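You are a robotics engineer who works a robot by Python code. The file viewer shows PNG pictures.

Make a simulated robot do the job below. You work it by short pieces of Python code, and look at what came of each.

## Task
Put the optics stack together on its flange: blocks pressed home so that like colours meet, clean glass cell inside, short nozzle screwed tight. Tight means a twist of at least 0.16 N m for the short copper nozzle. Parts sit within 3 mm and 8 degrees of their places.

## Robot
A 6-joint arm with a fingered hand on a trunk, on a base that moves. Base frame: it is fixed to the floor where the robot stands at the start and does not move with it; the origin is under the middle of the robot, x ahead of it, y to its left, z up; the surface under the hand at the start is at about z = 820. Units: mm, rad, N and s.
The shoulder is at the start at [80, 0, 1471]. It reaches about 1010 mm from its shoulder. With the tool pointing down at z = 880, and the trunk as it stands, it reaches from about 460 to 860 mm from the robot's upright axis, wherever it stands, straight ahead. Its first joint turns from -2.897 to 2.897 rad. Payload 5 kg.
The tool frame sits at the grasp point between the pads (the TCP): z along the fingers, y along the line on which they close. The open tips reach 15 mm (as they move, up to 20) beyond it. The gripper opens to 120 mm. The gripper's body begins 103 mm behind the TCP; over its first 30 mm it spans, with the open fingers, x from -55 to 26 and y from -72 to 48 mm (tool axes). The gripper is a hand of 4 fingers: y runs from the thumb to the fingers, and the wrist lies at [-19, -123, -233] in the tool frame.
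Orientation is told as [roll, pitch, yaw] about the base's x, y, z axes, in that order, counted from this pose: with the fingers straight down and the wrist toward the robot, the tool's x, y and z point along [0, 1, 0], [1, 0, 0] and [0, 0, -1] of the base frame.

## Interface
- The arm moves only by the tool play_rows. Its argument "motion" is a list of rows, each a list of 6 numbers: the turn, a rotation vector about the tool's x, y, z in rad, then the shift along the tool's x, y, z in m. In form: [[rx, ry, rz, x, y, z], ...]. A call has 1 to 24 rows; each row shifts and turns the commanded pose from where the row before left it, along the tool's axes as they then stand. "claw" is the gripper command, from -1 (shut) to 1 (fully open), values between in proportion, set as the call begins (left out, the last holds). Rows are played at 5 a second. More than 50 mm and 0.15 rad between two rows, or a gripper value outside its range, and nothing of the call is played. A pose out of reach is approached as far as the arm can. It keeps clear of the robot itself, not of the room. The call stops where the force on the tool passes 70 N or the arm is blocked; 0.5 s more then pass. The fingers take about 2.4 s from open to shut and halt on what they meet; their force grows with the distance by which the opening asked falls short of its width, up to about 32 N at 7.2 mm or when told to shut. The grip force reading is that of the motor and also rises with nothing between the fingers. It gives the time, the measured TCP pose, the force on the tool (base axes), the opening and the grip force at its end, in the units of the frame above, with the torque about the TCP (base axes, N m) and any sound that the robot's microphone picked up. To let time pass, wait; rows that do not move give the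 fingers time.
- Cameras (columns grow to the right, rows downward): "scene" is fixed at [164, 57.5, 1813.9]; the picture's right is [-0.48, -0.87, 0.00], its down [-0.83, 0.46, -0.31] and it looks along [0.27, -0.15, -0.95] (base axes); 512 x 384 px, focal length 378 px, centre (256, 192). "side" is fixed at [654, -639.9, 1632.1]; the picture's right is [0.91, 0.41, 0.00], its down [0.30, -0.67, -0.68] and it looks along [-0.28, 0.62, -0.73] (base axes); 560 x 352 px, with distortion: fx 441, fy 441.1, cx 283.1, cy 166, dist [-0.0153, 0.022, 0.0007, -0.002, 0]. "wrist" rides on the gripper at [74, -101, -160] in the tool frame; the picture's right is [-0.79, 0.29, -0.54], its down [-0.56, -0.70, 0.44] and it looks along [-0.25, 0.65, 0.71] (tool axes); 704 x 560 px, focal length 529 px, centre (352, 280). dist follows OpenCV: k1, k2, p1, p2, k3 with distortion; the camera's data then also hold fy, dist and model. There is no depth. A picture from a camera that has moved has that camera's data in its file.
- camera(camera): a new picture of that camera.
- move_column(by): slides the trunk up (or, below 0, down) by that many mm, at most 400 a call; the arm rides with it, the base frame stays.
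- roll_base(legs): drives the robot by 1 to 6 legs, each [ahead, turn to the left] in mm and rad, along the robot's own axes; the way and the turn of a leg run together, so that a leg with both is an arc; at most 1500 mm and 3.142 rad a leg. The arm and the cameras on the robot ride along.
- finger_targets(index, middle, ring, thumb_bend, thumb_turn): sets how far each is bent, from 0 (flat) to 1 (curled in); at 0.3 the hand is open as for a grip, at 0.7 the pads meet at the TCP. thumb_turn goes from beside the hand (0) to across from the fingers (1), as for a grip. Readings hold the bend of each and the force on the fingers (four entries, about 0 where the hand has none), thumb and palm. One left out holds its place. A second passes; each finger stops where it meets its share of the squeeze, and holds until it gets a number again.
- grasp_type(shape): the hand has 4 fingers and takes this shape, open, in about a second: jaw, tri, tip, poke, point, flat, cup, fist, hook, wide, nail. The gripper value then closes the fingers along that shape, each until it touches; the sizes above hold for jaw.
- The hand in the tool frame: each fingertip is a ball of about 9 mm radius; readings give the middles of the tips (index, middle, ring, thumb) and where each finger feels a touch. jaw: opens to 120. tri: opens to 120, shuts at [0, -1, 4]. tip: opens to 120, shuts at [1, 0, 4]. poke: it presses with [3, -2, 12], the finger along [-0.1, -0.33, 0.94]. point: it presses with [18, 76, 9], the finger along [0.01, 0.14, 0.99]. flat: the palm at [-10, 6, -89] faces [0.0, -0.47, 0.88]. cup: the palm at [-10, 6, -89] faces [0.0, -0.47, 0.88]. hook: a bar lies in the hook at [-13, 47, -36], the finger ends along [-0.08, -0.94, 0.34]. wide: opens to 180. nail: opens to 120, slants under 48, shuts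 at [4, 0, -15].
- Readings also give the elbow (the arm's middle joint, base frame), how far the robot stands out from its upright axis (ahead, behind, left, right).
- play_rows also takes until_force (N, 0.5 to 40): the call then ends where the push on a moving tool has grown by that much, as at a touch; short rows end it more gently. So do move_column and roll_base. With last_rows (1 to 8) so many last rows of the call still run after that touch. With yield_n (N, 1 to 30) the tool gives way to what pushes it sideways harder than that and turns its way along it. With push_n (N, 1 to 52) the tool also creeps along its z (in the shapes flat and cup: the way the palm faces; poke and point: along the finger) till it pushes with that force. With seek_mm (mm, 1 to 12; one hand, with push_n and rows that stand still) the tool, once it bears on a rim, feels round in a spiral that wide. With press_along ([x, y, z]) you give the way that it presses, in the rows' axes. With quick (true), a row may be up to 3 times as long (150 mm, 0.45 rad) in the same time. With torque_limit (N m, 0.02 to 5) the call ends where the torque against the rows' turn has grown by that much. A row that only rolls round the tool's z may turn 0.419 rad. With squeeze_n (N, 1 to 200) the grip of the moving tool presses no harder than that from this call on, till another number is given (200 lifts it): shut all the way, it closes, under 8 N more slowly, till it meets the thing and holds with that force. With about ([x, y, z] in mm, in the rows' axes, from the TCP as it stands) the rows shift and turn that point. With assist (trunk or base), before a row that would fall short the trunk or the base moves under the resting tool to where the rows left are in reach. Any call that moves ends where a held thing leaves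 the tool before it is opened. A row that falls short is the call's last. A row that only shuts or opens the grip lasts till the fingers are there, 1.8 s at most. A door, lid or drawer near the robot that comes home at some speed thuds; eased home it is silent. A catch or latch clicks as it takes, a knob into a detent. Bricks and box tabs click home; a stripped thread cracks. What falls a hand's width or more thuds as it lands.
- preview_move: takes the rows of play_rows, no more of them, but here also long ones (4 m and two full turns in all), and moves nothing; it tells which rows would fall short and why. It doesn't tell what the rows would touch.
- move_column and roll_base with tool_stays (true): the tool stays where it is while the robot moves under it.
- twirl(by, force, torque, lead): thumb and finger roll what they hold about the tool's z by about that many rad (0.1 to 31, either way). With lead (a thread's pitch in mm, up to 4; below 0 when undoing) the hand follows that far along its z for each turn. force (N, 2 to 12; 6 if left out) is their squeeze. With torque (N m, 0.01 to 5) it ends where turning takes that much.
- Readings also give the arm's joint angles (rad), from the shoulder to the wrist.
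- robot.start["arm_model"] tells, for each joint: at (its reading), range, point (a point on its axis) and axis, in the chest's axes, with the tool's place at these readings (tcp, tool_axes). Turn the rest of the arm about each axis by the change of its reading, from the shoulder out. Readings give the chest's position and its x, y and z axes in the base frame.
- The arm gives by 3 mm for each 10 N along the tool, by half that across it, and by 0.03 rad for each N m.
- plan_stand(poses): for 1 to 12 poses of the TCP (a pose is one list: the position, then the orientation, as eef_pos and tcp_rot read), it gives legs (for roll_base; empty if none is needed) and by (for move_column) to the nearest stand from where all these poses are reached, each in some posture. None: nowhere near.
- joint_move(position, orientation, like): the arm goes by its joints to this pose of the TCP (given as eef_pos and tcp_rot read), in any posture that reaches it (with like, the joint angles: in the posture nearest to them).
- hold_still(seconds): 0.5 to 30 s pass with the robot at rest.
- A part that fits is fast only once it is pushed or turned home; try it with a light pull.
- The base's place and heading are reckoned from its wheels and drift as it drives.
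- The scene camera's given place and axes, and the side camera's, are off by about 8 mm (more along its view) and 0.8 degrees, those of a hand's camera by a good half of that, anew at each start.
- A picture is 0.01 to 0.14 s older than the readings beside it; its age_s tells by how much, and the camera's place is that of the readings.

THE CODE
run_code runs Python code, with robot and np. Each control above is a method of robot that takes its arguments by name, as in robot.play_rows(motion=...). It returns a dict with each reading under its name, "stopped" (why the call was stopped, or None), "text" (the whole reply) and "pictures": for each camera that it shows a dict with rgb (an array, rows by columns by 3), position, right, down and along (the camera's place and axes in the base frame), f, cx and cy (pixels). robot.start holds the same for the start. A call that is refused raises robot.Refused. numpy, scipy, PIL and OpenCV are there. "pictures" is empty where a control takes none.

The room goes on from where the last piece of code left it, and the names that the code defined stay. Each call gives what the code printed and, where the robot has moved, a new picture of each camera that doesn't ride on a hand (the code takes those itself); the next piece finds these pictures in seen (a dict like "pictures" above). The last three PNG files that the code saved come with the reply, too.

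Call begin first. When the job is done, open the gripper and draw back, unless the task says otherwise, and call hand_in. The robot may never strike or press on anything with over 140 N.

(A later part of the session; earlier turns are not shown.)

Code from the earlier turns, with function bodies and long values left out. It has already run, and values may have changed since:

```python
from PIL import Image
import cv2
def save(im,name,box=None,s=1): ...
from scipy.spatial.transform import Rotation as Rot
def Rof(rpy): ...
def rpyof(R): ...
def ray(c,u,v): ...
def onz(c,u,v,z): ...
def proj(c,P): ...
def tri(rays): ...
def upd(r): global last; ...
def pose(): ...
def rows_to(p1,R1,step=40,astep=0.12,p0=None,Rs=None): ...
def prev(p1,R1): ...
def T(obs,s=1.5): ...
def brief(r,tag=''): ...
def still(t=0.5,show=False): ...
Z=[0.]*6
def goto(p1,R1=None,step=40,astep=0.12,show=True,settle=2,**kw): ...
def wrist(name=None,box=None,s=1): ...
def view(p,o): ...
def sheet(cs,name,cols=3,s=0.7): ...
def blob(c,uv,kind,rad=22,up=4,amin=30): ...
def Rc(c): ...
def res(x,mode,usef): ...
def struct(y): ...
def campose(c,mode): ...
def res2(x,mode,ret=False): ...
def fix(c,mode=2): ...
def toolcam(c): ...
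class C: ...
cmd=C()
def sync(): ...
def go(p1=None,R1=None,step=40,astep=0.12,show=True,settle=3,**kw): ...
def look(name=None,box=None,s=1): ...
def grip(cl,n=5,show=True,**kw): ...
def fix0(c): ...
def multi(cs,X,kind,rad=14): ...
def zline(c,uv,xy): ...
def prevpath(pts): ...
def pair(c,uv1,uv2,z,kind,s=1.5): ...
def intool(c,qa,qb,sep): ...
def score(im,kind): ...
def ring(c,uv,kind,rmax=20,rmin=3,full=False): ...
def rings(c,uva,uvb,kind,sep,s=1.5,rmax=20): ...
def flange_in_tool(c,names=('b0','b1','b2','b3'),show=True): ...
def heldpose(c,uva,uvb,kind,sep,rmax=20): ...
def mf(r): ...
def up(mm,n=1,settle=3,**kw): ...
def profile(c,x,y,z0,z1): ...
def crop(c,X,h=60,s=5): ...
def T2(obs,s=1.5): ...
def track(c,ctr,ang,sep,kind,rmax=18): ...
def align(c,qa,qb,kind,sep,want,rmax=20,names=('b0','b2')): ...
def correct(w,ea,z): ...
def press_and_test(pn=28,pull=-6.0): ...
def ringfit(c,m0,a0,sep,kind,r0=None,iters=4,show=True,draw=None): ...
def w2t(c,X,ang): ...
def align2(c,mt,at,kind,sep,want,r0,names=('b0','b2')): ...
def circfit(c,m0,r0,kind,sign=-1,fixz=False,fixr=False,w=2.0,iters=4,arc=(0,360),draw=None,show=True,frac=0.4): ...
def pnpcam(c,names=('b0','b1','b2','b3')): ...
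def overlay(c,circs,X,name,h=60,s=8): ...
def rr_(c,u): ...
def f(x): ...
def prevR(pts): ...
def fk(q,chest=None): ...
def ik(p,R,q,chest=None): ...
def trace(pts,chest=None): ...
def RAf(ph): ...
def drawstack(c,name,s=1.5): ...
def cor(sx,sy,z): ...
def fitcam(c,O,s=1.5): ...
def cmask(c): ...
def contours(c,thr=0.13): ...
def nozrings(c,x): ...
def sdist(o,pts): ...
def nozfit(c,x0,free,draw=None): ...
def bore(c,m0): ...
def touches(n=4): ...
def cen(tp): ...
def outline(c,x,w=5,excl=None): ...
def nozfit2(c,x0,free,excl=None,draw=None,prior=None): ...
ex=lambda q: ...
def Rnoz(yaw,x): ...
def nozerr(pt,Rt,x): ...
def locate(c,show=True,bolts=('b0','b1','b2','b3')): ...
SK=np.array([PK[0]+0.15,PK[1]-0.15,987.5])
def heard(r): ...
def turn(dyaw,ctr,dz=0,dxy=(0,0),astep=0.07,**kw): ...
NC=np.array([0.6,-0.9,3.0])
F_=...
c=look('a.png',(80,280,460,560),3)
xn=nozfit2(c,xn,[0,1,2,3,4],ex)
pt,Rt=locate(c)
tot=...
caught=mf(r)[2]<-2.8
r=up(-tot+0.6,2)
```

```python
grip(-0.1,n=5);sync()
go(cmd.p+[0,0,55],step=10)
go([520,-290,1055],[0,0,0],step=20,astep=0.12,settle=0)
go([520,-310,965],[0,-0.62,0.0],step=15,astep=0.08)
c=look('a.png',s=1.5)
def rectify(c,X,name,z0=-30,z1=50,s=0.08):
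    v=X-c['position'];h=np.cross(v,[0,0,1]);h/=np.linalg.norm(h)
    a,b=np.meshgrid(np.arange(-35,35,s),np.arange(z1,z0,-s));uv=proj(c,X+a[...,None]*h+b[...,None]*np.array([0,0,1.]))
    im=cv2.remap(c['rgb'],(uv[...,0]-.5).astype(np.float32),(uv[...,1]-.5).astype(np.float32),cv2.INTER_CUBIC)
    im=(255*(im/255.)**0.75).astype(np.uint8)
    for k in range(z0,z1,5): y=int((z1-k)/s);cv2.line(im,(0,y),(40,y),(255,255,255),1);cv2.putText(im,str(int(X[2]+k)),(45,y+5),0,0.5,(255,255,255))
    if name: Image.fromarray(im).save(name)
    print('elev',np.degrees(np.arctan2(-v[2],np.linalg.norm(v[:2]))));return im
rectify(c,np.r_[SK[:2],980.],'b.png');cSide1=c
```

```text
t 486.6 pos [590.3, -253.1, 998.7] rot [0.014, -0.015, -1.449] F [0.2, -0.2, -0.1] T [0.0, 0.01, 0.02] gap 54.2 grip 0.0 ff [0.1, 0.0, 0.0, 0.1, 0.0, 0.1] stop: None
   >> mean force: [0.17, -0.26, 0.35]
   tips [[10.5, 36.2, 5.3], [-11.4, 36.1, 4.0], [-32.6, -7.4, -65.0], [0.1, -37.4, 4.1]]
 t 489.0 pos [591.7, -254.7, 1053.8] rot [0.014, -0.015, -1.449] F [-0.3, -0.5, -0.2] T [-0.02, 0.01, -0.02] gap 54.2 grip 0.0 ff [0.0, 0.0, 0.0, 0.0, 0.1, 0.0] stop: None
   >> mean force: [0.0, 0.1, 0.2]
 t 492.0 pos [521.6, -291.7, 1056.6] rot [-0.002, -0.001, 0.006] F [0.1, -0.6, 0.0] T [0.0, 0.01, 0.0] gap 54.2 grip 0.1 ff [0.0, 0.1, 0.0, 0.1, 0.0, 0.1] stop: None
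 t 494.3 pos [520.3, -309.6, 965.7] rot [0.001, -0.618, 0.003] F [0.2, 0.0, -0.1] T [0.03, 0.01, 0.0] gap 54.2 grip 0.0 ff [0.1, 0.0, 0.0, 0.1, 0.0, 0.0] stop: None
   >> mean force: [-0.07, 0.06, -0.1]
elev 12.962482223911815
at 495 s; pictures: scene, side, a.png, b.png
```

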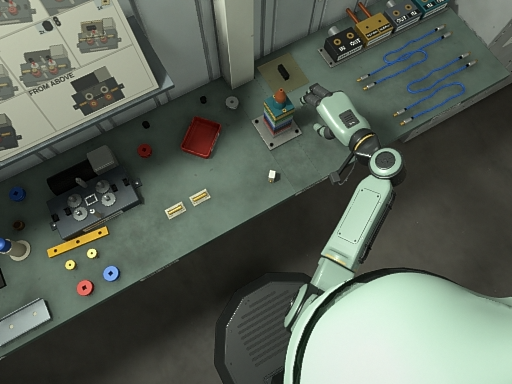

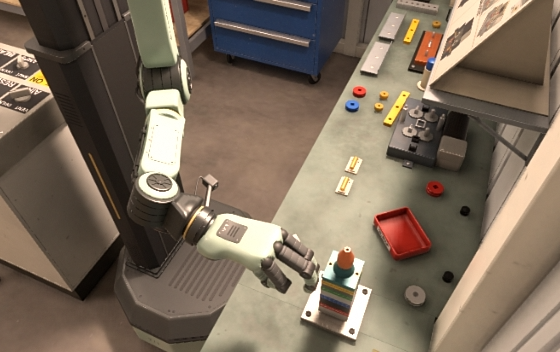

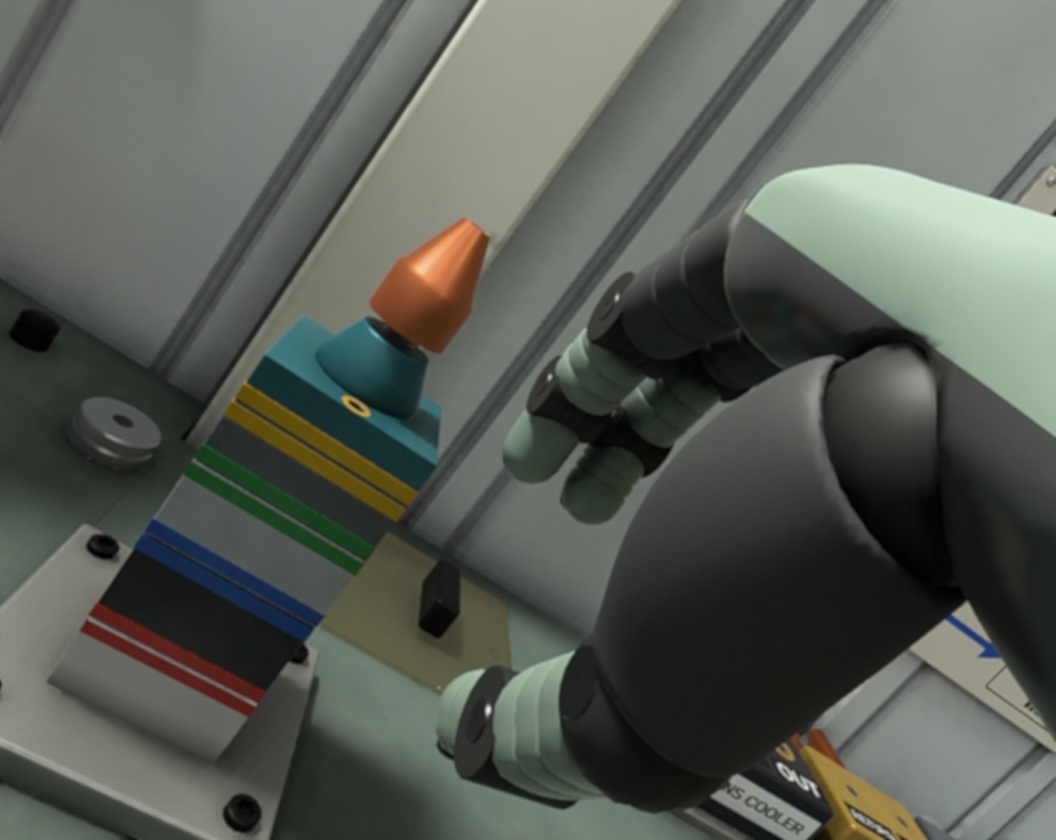

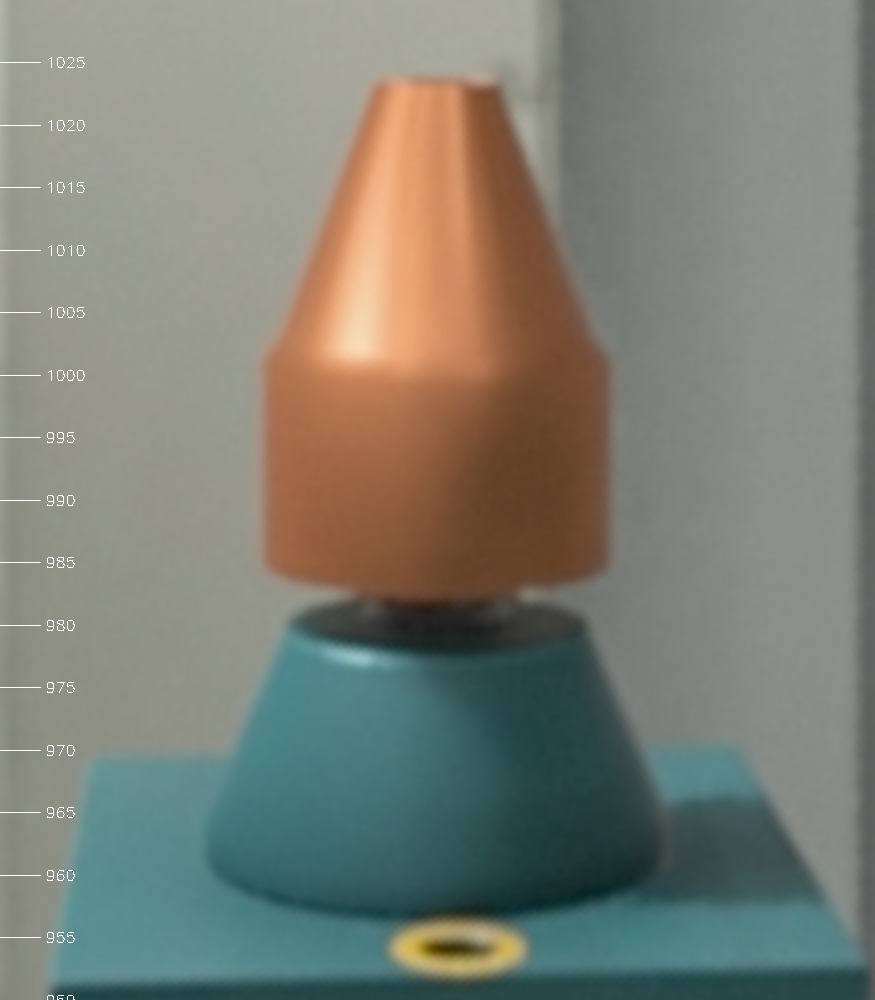

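```python
go([520,-290,1060],[0,0,0],step=15,astep=0.1,settle=0)
r=upd(robot.grasp_type(shape='tip'));r=grip(-0.3,n=7)
yT=-0.3;RT=Rof([0,0,yT]);NCt=np.array([0.3,0.3,0])
p=SK-RT@NCt
go([p[0],p[1],1055],RT,step=20)
go([p[0],p[1],1012],step=8,until_force=3)
c=look();pt,Rt=locate(c);e=pt+Rt@NCt-SK;print(e)
go([cmd.p[0]-e[0],cmd.p[1]-e[1],cmd.p[2]-(pt[2]-997.5)],step=4,until_force=3)
c=look('a.png',(80,280,460,560),3);pt,Rt=locate(c);e=pt+Rt@NCt-SK;print(e)
xn=nozfit2(c,[0.3,0.3,12.5,0,0,14.1,38.38],[0,1,2],ex)
```

```text
t 496.7 pos [521.2, -290.0, 1061.3] rot [-0.001, 0.005, -0.004] F [0.8, -0.6, -0.6] T [-0.01, 0.0, 0.01] gap 54.2 grip 0.0 ff [0.0, 0.1, 0.0, 0.1, 0.0, 0.0] stop: None
 t 501.3 pos [521.1, -290.3, 1061.4] rot [0.0, 0.006, -0.003] F [-0.7, -0.4, 0.3] T [-0.03, 0.0, -0.01] gap 42.6 grip 0.0 ff [0.0, 0.0, 0.0, 0.0, 0.1, 0.1] stop: None
   >> mean force: [0.04, -0.17, -0.11]
   tips [[-0.4, 30.7, 5.1], [-12.6, -4.4, -56.2], [-32.6, -7.4, -65.0], [-0.4, -30.9, 4.4]]
 t 503.0 pos [592.2, -251.5, 1057.4] rot [0.001, -0.001, -0.304] F [0.5, -1.8, -0.6] T [-0.01, 0.01, -0.01] gap 42.6 grip 0.0 ff [0.1, 0.1, 0.0, 0.0, 0.0, 0.0] stop: None
   >> mean force: [0.25, -0.16, -0.32]
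 t 505.6 pos [593.3, -253.0, 1013.1] rot [0.001, -0.001, -0.304] F [0.0, -0.1, 0.0] T [-0.02, 0.0, -0.03] gap 42.6 grip 0.0 ff [0.0, 0.1, 0.0, 0.0, 0.1, 0.0] stop: None
   >> mean force: [-0.11, 0.31, -0.25]
n 3 corr [-0.16  0.68 -1.73  0.   -0.34  0.11] res [ 0.2 -0.2  0.2  0.  -0.5  0.2] TCP [ 592.92 -252.63 1011.23]
[ 0.85  0.04 23.73]
 t 507.6 pos [592.1, -254.1, 999.1] rot [0.001, -0.001, -0.304] F [0.3, 0.6, 0.9] T [-0.01, -0.02, -0.02] gap 42.6 grip 0.1 ff [0.1, 0.1, 0.0, 0.0, 0.1, 0.1] stop: None
   >> mean force: [0.35, -0.18, 0.1]
n 2 corr [-0.07  0.36  0.1   0.31  0.02  0.17] res [ 0.   0.  -0.  -0.1] TCP [ 591.87 -252.95  998.66]
[-0.21 -0.28 11.16]
noz base [ 0.19  0.9  14.64] band [0.19 0.9  3.14] tilt deg [0. 0.] R,H [14.1  38.38] n 84 mad 0.19
at 508 s; pictures: scene, side, a.png
```

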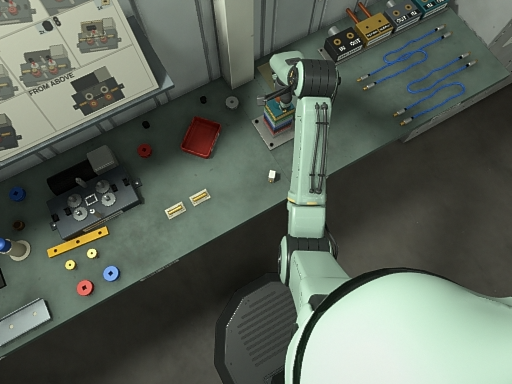

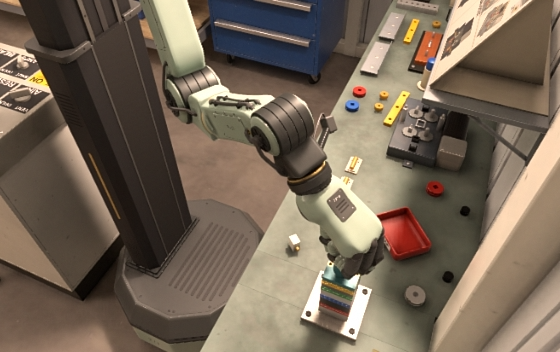

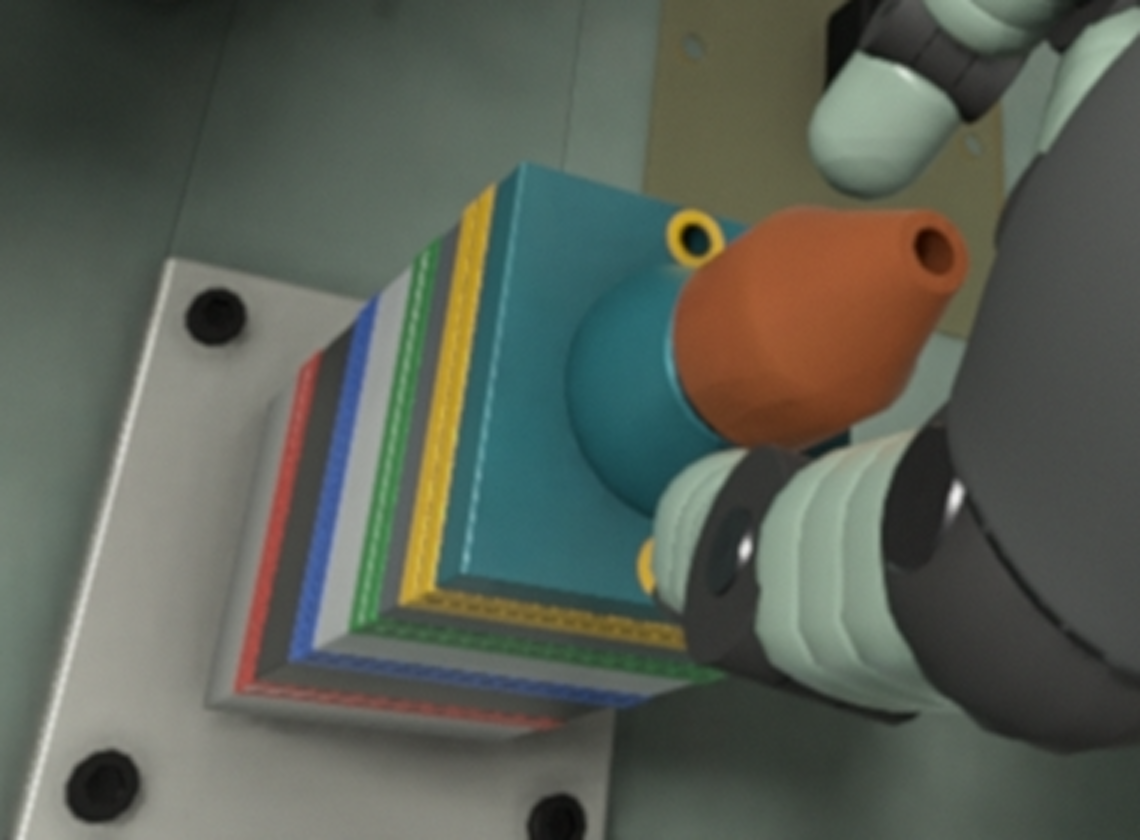

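```python
r=still(0.5)
print(r['text'])
c=look('w.png')
```

```text
clock: 508.6
eef_pos: [592.2, -254.1, 999.2]
tcp_rot: [0.001, -0.001, -0.304]
contact_force: [-0.4, 0.2, 0.1]
mean force: [-0.25, 0.38, -0.05]
torque: [0.0, -0.01, 0.01]
finger_gap: 42.6
grip_force: 0.0
shape: tip
bend: [0.55, 0.93, 0.95, 0.56, 1.0]
finger forces: [0.0, 0.0, 0.0, 0.0, 0.0, 0.0]
fingertips: [[-0.4, 30.7, 5.1], [-12.6, -4.4, -56.2], [-32.6, -7.4, -65.0], [-0.4, -30.9, 4.4]]
joint angles: [0.545, 0.265, 0.0, 1.854, 0.147, -1.487, -0.206]
elbow: [203.5, -74.6, 1088.4]
trunk travel left (down, up): [-750.0, 90.0]
robot x, y, heading: [-0.9, -0.2, -0.001]
stands out: [653.0, 296.0, 338.0, 338.0]
chest position: [-0.2, -0.6, 1470.6]
chest axes: [[1.0, 0.0, 0.0], [0.0, 1.0, 0.0001], [0.0, -0.0001, 1.0]]
at 509 s; pictures: scene, side, w.png
```

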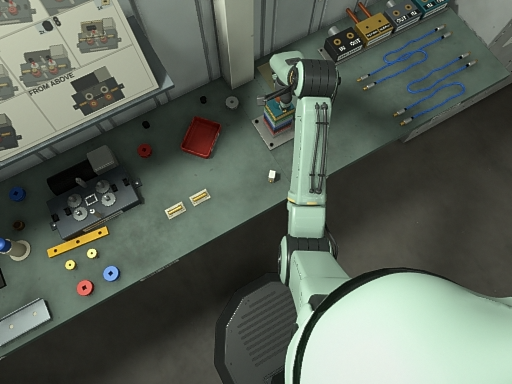

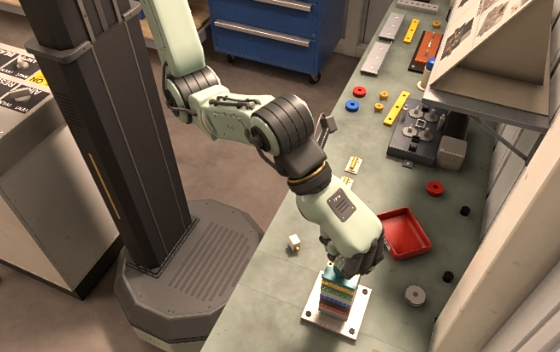

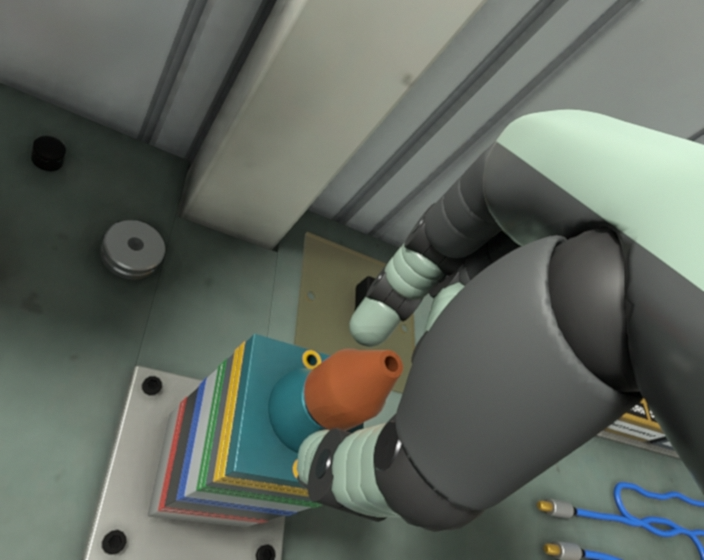

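```python
r=upd(robot.twirl(by=4.0,lead=2.0,torque=0.10,force=6))
print(r['text'])
c=look('w.png')
```

```text
clock: 526.4
eef_pos: [593.0, -252.9, 998.1]
tcp_rot: [0.001, -0.001, -0.304]
contact_force: [-0.6, -0.8, -0.7]
mean force: [0.07, 0.1, 0.12]
torque: [-0.03, -0.01, 0.0]
finger_gap: 22.1
grip_force: 0.0
shape: tip
bend: [0.61, 0.95, 0.97, 0.64, 1.0]
finger forces: [0.0, 0.0, 0.0, 0.0, 0.1, 0.0]
fingertips: [[9.7, 22.4, 5.9], [-11.0, -5.1, -60.3], [-32.6, -7.4, -70.1], [-9.4, -24.5, 3.7]]
joint angles: [0.545, 0.264, 0.0, 1.85, 0.147, -1.484, -0.208]
elbow: [200.7, -74.2, 1086.8]
trunk travel left (down, up): [-750.0, 90.0]
robot x, y, heading: [-0.9, -0.2, -0.001]
stands out: [649.0, 296.0, 338.0, 338.0]
chest position: [-0.3, -0.6, 1470.6]
chest axes: [[1.0, 0.0, 0.0], [0.0, 1.0, 0.0001], [0.0, -0.0001, 1.0]]
fingers rolled: 4.032
strokes: 7
at 527 s; pictures: scene, side, w.png
```

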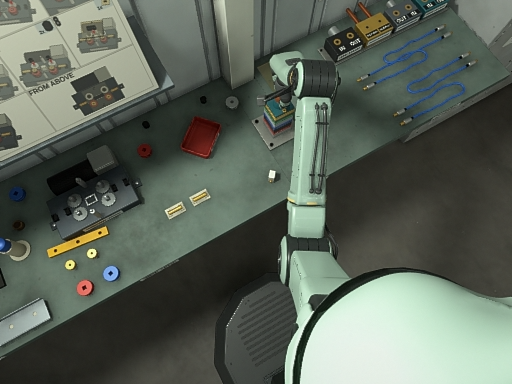

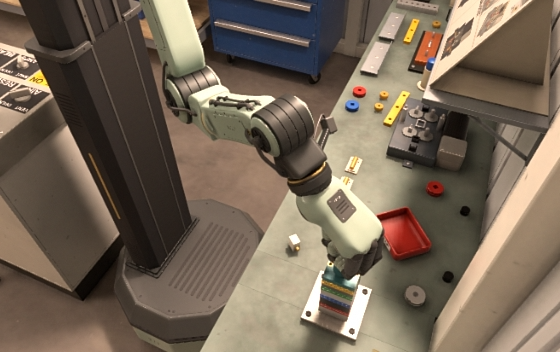

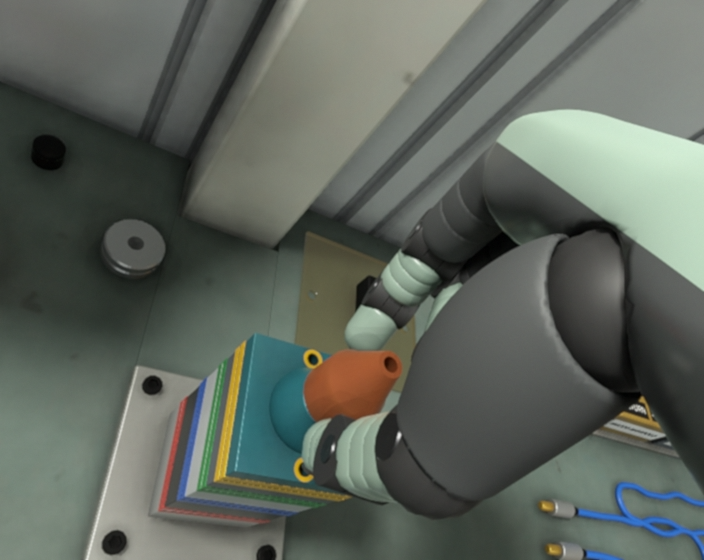

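```python
c0=c
r=upd(robot.twirl(by=6.0,lead=2.0,torque=0.10,force=6))
print(r['text'])
c=look('w.png')
from PIL import Image
a=np.hstack([c0['rgb'][300:520,220:440],c['rgb'][300:520,220:440]])
Image.fromarray(a).resize((1320,660),Image.BICUBIC).save('cmp.png')
```

```text
clock: 549.9
eef_pos: [592.7, -253.4, 995.8]
tcp_rot: [0.001, -0.001, -0.304]
contact_force: [-0.5, -1.2, -0.5]
mean force: [-1.0, 0.28, 0.28]
torque: [-0.01, 0.01, 0.01]
finger_gap: 26.5
grip_force: 0.0
shape: tip
bend: [0.61, 0.95, 0.97, 0.64, 1.0]
finger forces: [0.0, 0.0, 0.0, 0.0, 0.2, 0.0]
fingertips: [[9.7, 22.7, 4.3], [-10.8, -4.2, -60.0], [-32.7, -6.8, -70.2], [-8.4, -23.1, 3.7]]
joint angles: [0.545, 0.262, 0.0, 1.848, 0.147, -1.478, -0.208]
elbow: [202.3, -76.6, 1088.5]
trunk travel left (down, up): [-750.0, 90.0]
robot x, y, heading: [-0.9, -0.2, -0.001]
stands out: [651.0, 296.0, 338.0, 338.0]
chest position: [-0.2, -0.6, 1470.6]
chest axes: [[1.0, 0.0, -0.0001], [0.0, 1.0, 0.0001], [0.0001, -0.0001, 1.0]]
fingers rolled: 6.004
strokes: 10
at 550 s; pictures: scene, side, w.png, cmp.png
```

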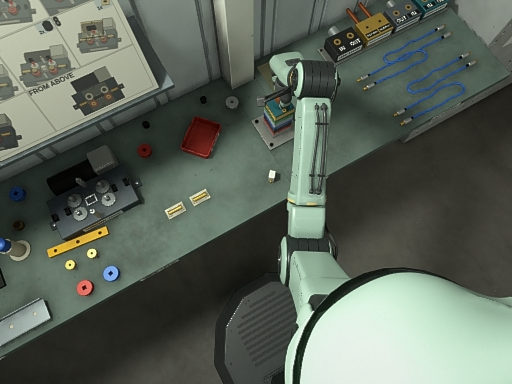

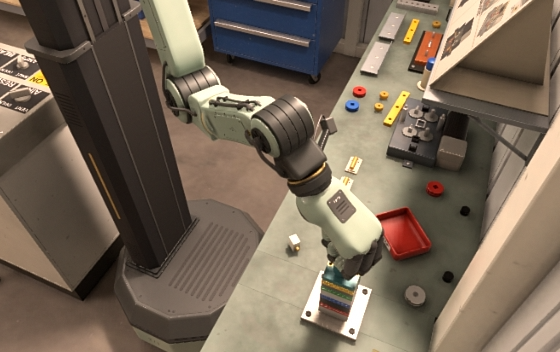

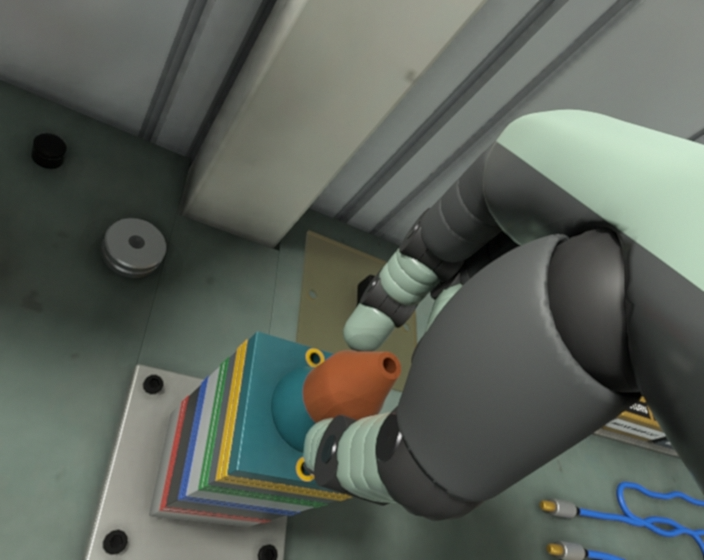

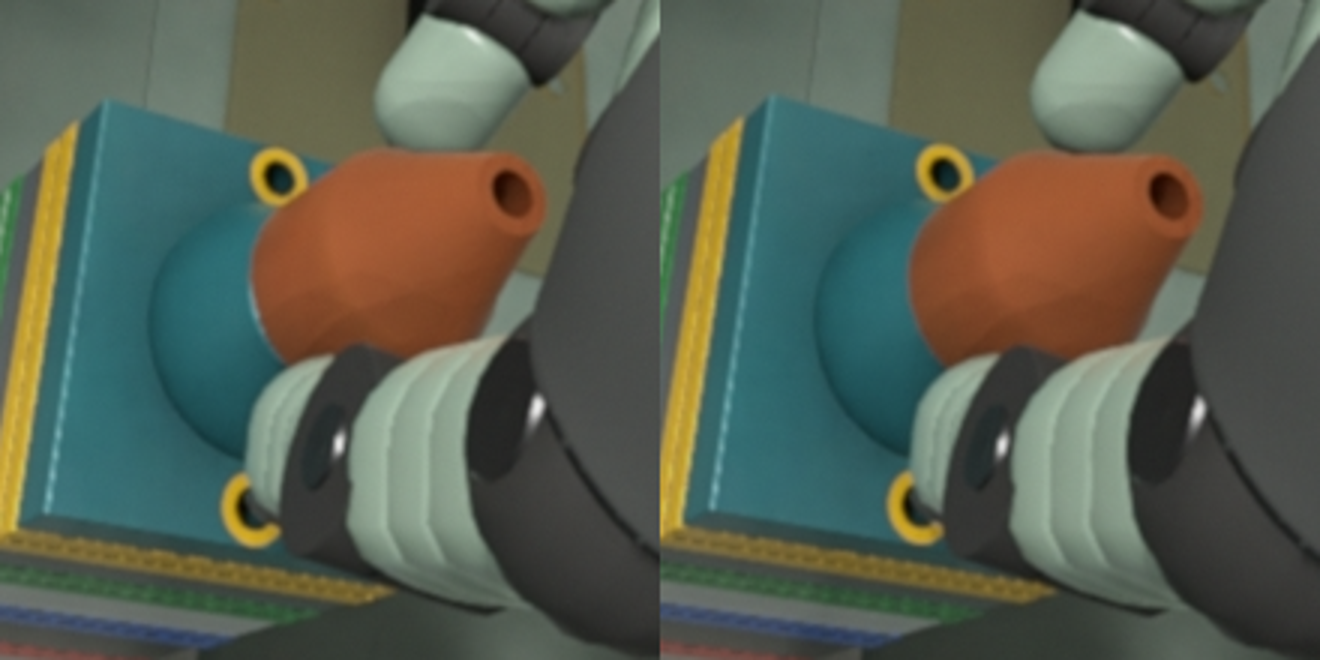

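```python
c0=c
r=upd(robot.twirl(by=4.0,lead=2.5,torque=0.10,force=6))
print(r['text'])
c=look('w.png')
a=np.hstack([c0['rgb'][300:520,220:440],c['rgb'][300:520,220:440]])
Image.fromarray(a).resize((1320,660),Image.BICUBIC).save('cmp.png')
```

```text
clock: 574.7
eef_pos: [592.3, -252.5, 993.9]
tcp_rot: [0.007, 0.005, -0.471]
contact_force: [0.3, -0.8, -1.1]
torque: [0.03, 0.0, 0.0]
finger_gap: 21.1
grip_force: 8.5
shape: tip
bend: [0.62, 1.0, 1.0, 0.62, 1.0]
finger forces: [8.5, 0.0, 0.1, 0.0, 8.3, 0.0]
fingertips: [[2.3, 19.4, 5.1], [-10.6, -2.3, -68.2], [-33.2, -5.8, -77.9], [0.2, -21.3, 2.9]]
touch: [[0.4, 12.3, 5.0], -, -, [0.2, -15.4, 2.9]]
joint angles: [0.503, 0.25, 0.0, 1.862, 0.024, -1.471, -0.023]
elbow: [203.1, -66.4, 1087.4]
trunk travel left (down, up): [-750.0, 90.0]
robot x, y, heading: [-0.9, -0.2, -0.001]
stands out: [645.0, 296.0, 338.0, 338.0]
chest position: [-0.2, -0.7, 1470.6]
chest axes: [[1.0, 0.0, -0.0001], [0.0, 1.0, 0.0001], [0.0001, -0.0001, 1.0]]
heard: pop, snap
fingers rolled: 3.002
strokes: 6
stopped: it has come off its thread and is still held
at 575 s; pictures: scene, side, w.png, cmp.png
```

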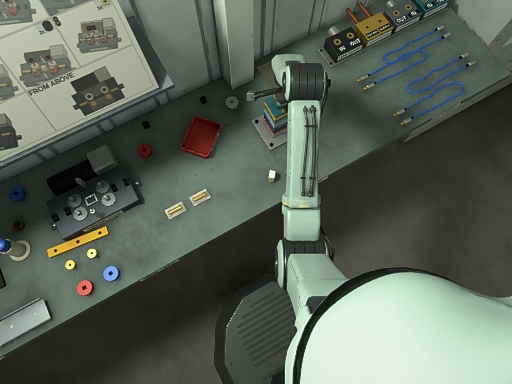

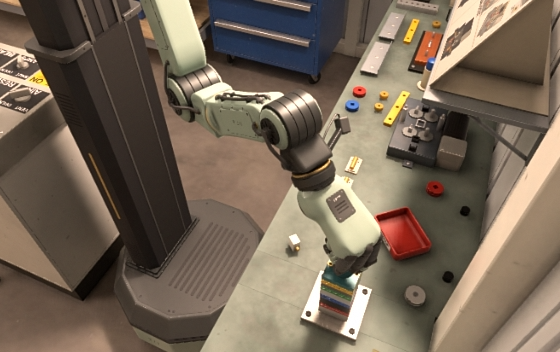

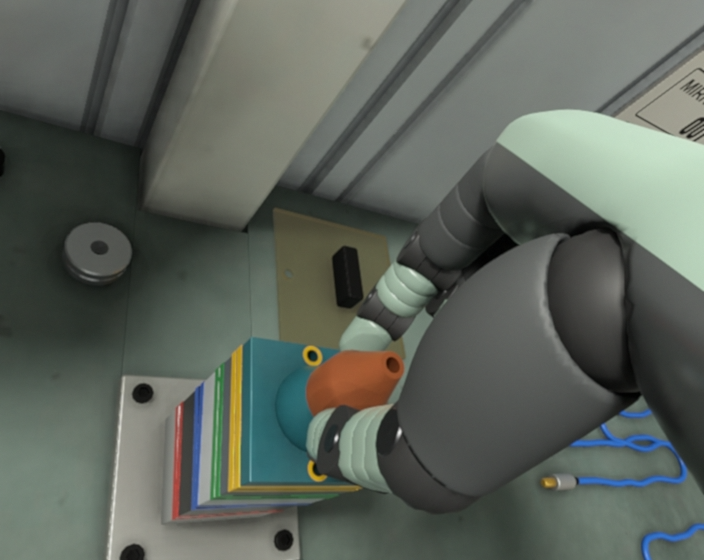

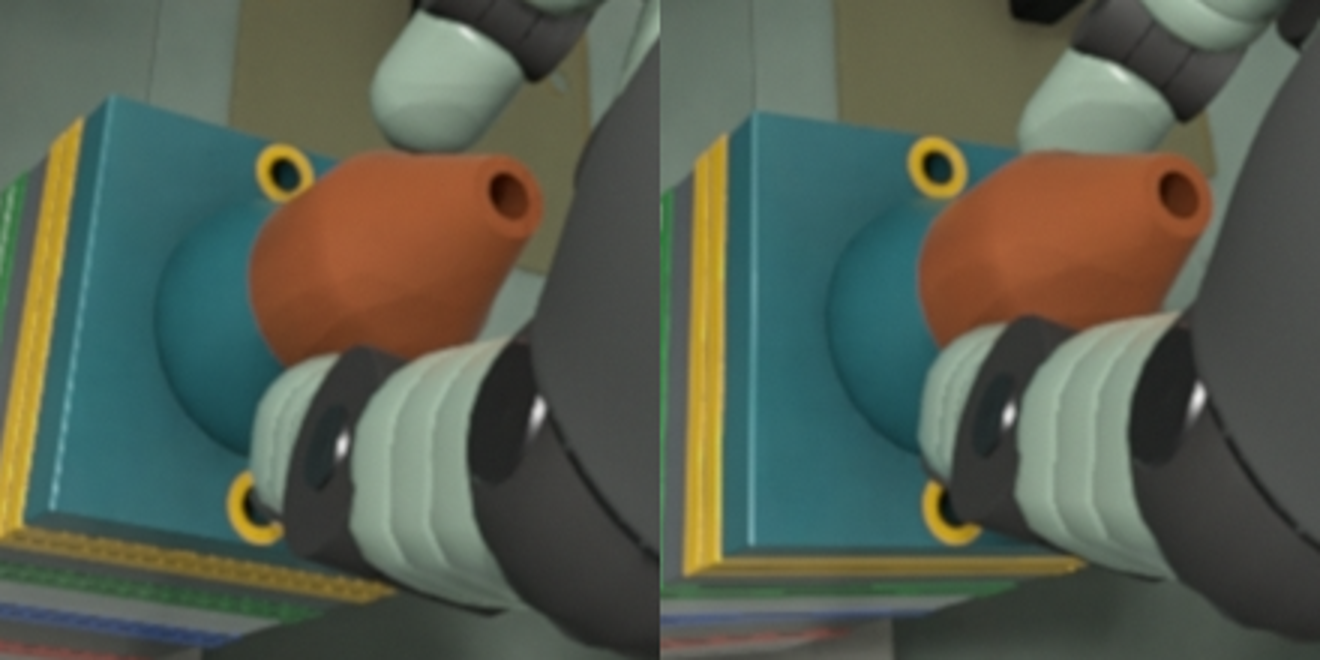

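```python
r=still(1.0,True); print(r['mean force'])
c=look()
Image.fromarray(c['rgb'][320:560,140:420]).resize((1120,960),Image.BICUBIC).save('a.png')
s=robot.camera(camera='side')['pictures']['side']
Image.fromarray(s['rgb'][240:345,290:385]).resize((760,840),Image.BICUBIC).save('b.png')
```

```text
still t 576.2 pos [592.2, -252.6, 994.1] rot [0.008, 0.005, -0.474] F [-0.1, -0.7, 0.6] T [-0.02, -0.01, -0.02] gap 20.5 grip 7.6 ff [8.0, 0.0, 0.0, 0.0, 7.8, 0.1] stop: None
   >> mean force: [-0.09, -0.82, -0.08] | touch: [[1.9, 11.6, 5.2], -, -, [-0.3, -15.3, 4.0]]
[-0.09, -0.82, -0.08]
at 577 s; pictures: scene, side, a.png, b.png
```

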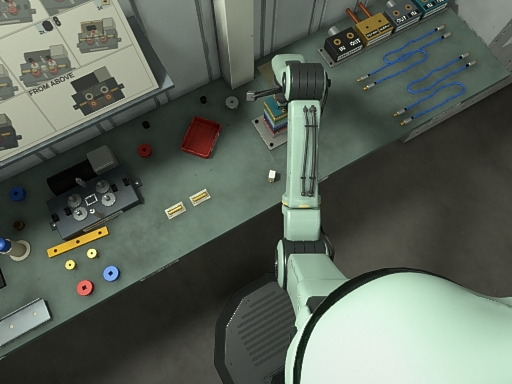

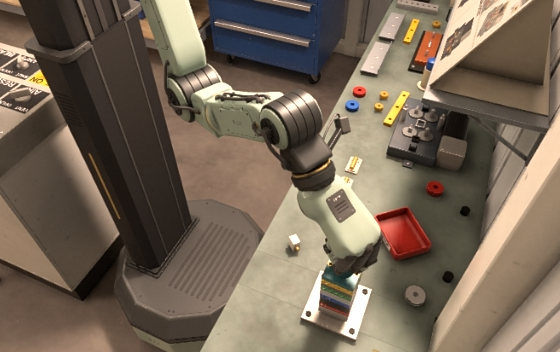

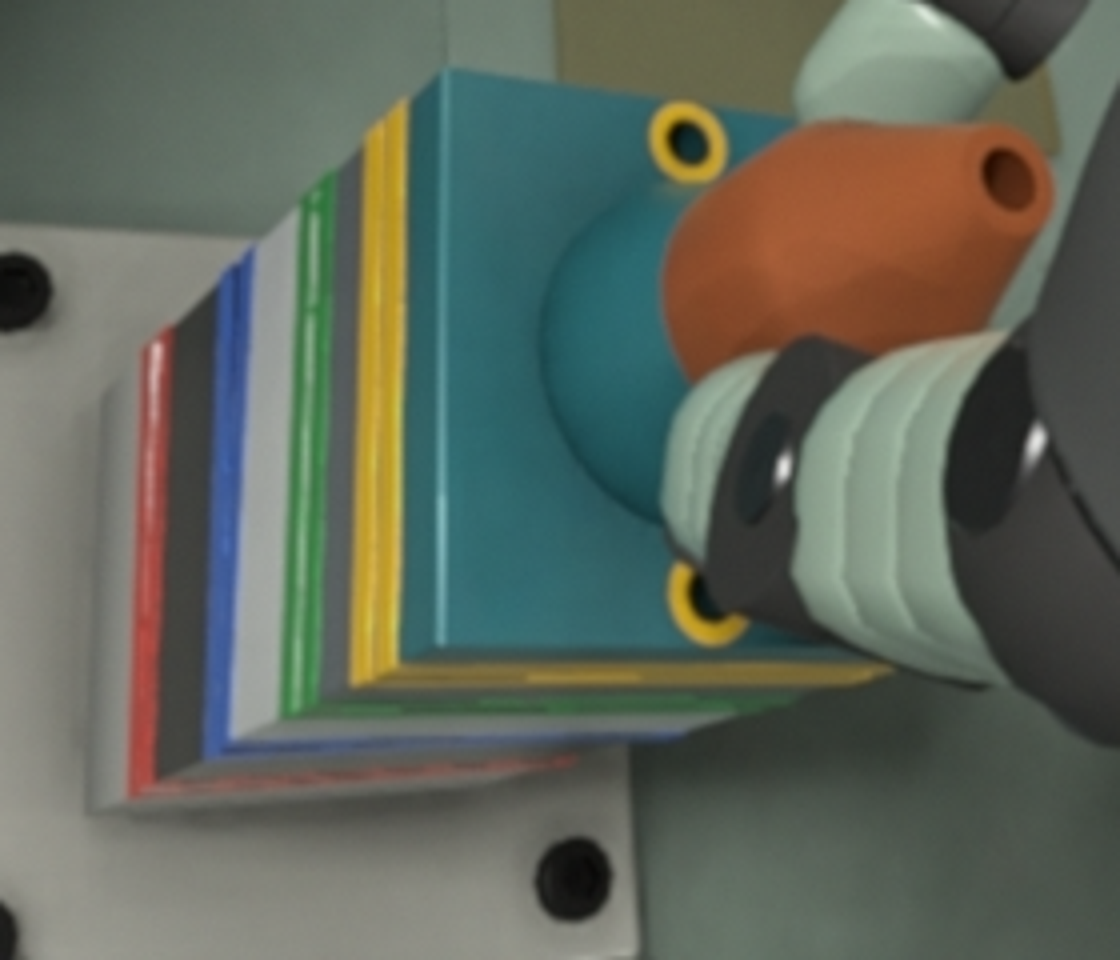

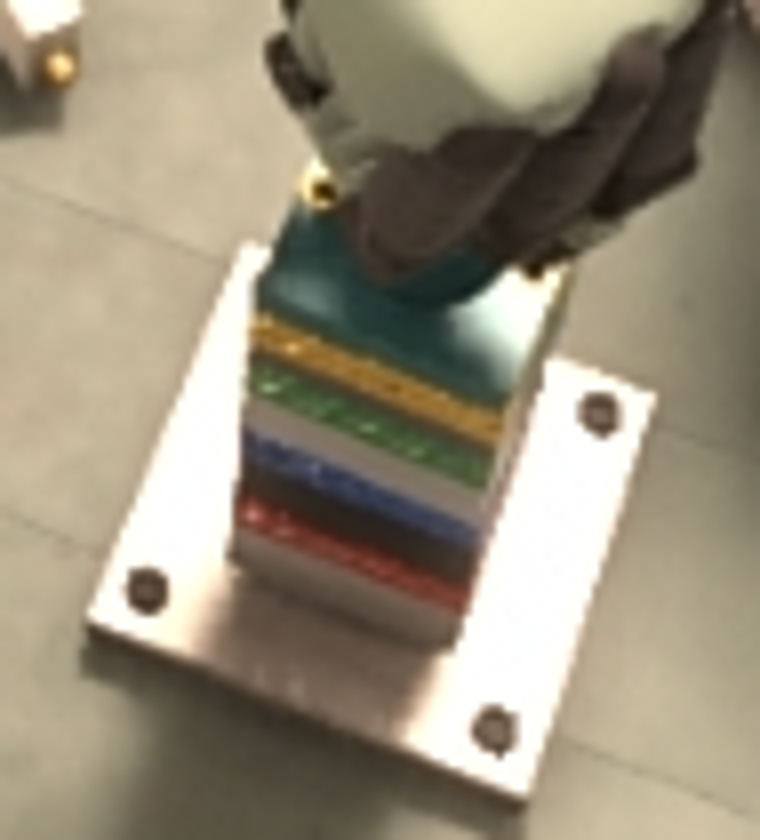

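```python
sync()
cA=look()
p0=cmd.p.copy();print(p0)
pics=[cA]
for k in range(1,5):
    r=go(p0+[0,0,k*1.0],show=False,settle=4)
    print(k,r['eef_pos'],r.get('mean force'),r['torque'],r['finger_gap'],r['touch'] if 'touch' in r else None,heard(r))
    pics.append(look())
    if mf(r)[2]<-5.5 or heard(r): break
a=np.hstack([pics[0]['rgb'][320:560,140:420],pics[-1]['rgb'][320:560,140:420]])
Image.fromarray(a).resize((1680,720),Image.BICUBIC).save('cmp.png')
```

```text
[ 592.2 -252.5  994.1]
1 [592.2, -253.3, 994.2] [-0.08, -0.17, 0.18] [0.01, -0.01, -0.02] 20.9 [[1.2, 12.8, 5.4], None, None, [-0.1, -14.3, 3.5]] []
2 [592.4, -253.4, 994.5] [0.05, 0.18, -2.46] [0.0, -0.02, 0.01] 20.9 [[0.4, 12.8, 5.1], None, None, [0.4, -14.3, 3.4]] []
3 [592.9, -252.3, 995.8] [-0.19, 0.2, -3.52] [-0.01, -0.02, -0.02] 20.7 [[0.9, 12.6, 5.3], None, None, [0.2, -14.7, 4.2]] []
4 [592.5, -252.2, 996.3] [0.27, -0.25, -4.82] [-0.07, 0.02, -0.01] 20.7 [[0.8, 13.1, 5.1], None, None, [0.6, -13.7, 4.6]] []
at 585 s; pictures: scene, side, cmp.png
```

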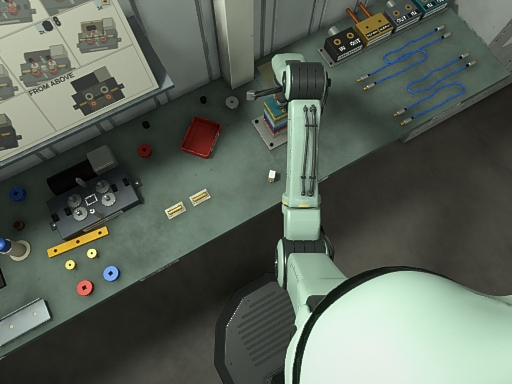

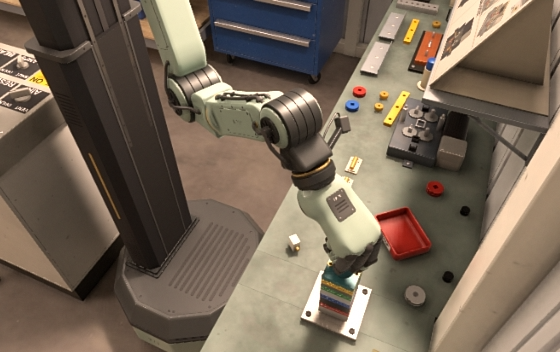

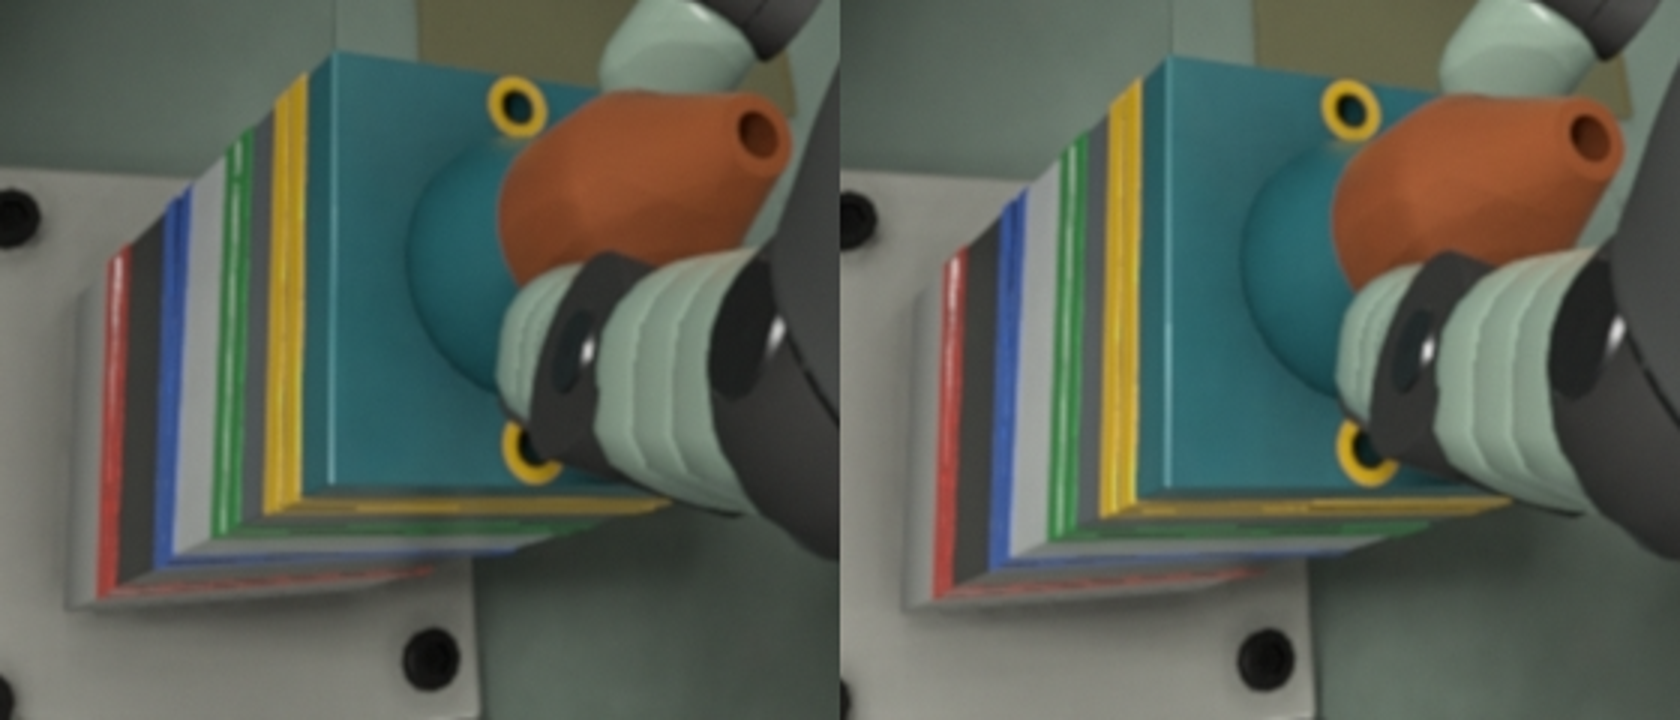

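```python
for k in range(5,9):
    r=go(p0+[0,0,k*1.0],show=False,settle=4)
    print(k,r['eef_pos'],r.get('mean force'),r['torque'],r['finger_gap'],r['touch'] if 'touch' in r else None,heard(r))
    pics.append(look())
    if mf(r)[2]<-7.5 or heard(r): break
a=np.hstack([pics[0]['rgb'][320:560,140:420],pics[-1]['rgb'][320:560,140:420]])
Image.fromarray(a).resize((1680,720),Image.BICUBIC).save('cmp.png')
r=still(1,True)
```

```text
5 [592.6, -252.4, 997.0] [-0.01, -0.23, -6.32] [0.0, 0.0, -0.01] 20.7 [[1.3, 13.4, 5.0], None, None, [-0.3, -14.7, 3.8]] []
6 [592.2, -252.2, 997.4] [0.05, -0.12, -6.67] [0.0, -0.05, 0.0] 20.7 [[1.3, 13.5, 5.5], None, None, [0.3, -14.1, 4.1]] []
7 [592.9, -252.7, 999.2] [0.33, -0.44, -6.67] [0.0, -0.01, 0.02] 19.9 [[0.9, 13.7, 4.8], None, None, [-0.1, -12.7, 3.8]] []
8 [592.1, -252.9, 1003.8] [0.35, -0.2, 1.6] [-0.02, -0.08, -0.02] 18.7 [[0.8, 12.1, 9.1], None, None, [0.5, -12.6, 5.7]] []
still t 592.3 pos [592.1, -252.9, 1003.9] rot [0.008, 0.002, -0.471] F [0.7, 0.0, 2.8] T [-0.04, -0.05, -0.02] gap 19.1 grip 5.3 ff [5.9, 0.0, 0.0, 0.0, 3.7, 0.0] stop: None
   >> mean force: [0.79, -0.31, 2.45] | touch: [[0.5, 11.5, 9.1], -, -, [0.8, -11.9, 6.3]]
at 592 s; pictures: scene, side, cmp.png
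```

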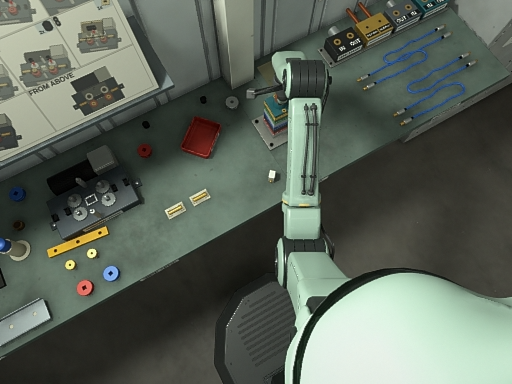

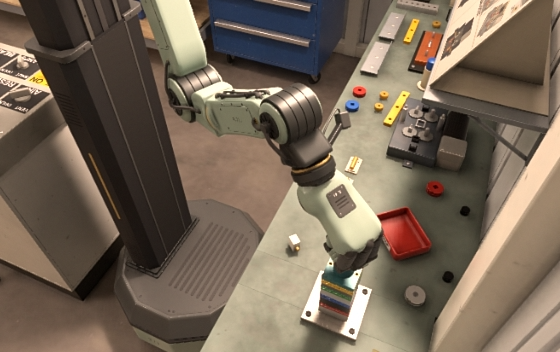

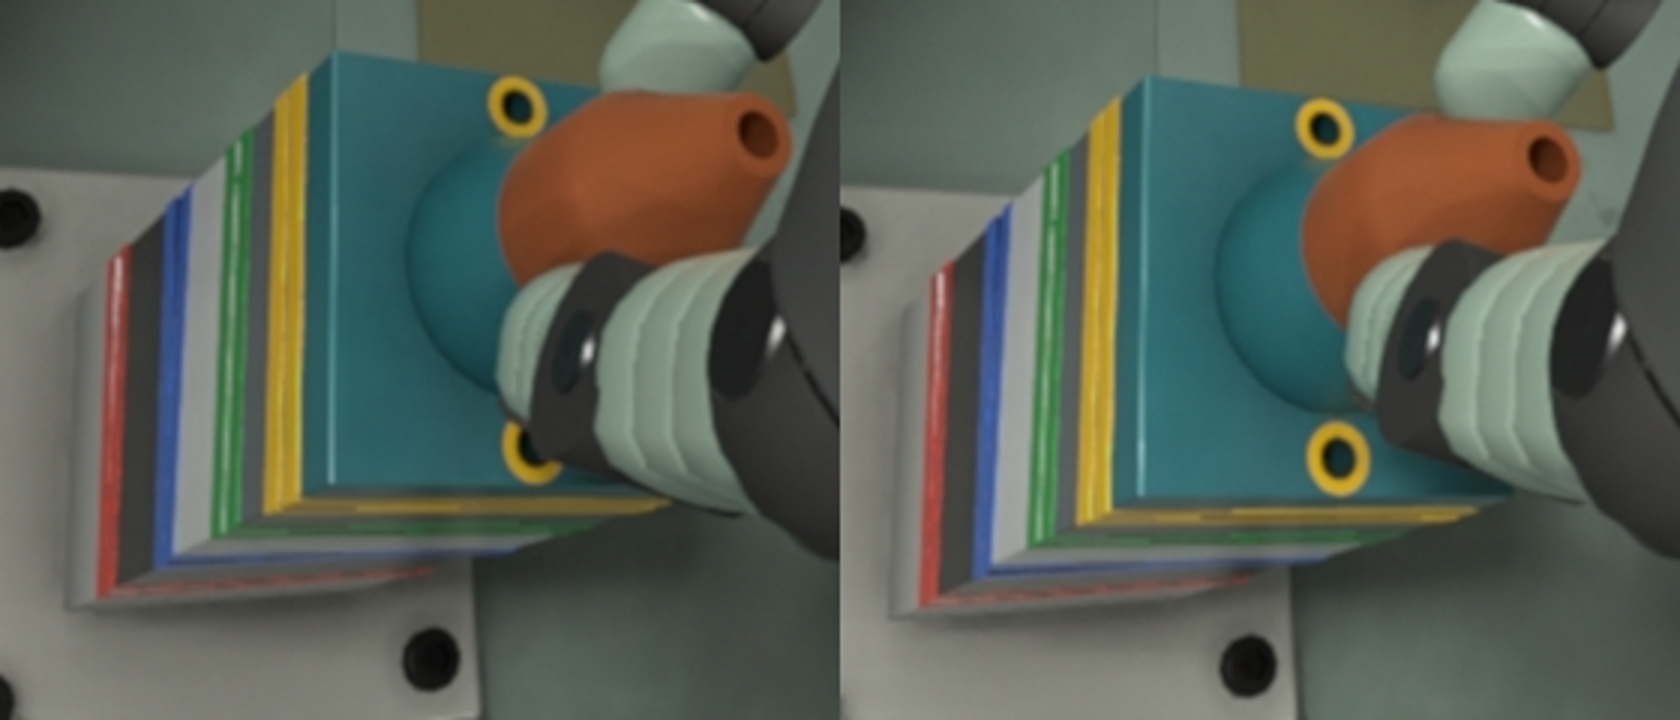

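```python
grip(-0.3,n=5)
print(len(pics))
ims=[]
for i in (0,5,6,7,8):
    c=pics[i]
    ims.append(cv2.resize(c['rgb'][330:550,150:290],None,fx=3,fy=3,interpolation=cv2.INTER_CUBIC))
Image.fromarray(np.hstack(ims)).save('cmp.png')
ims=[]
for i in (0,5,6,7,8):
    c=pics[i]
    row=c['rgb'][478:483,150:290].mean(0)
    ims.append(cv2.resize(np.repeat(row[None],10,0).astype(np.uint8),None,fx=10,fy=10,interpolation=cv2.INTER_CUBIC))
Image.fromarray(np.vstack(ims)).save('b.png')
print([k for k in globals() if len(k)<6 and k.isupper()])
```

```text
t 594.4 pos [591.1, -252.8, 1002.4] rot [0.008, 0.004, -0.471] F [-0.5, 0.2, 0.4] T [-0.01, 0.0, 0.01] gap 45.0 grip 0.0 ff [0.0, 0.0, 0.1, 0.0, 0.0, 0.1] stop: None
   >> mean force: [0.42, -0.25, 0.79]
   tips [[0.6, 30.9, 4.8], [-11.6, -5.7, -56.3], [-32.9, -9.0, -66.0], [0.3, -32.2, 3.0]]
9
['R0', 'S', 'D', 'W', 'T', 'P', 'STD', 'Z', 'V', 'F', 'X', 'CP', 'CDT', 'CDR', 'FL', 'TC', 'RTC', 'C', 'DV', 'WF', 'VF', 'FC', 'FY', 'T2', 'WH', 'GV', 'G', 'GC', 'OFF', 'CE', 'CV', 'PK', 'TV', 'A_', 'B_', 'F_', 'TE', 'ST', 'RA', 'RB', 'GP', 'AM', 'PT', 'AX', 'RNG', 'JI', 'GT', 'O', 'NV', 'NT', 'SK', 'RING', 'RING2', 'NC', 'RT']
at 594 s; pictures: scene, side, b.png
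```

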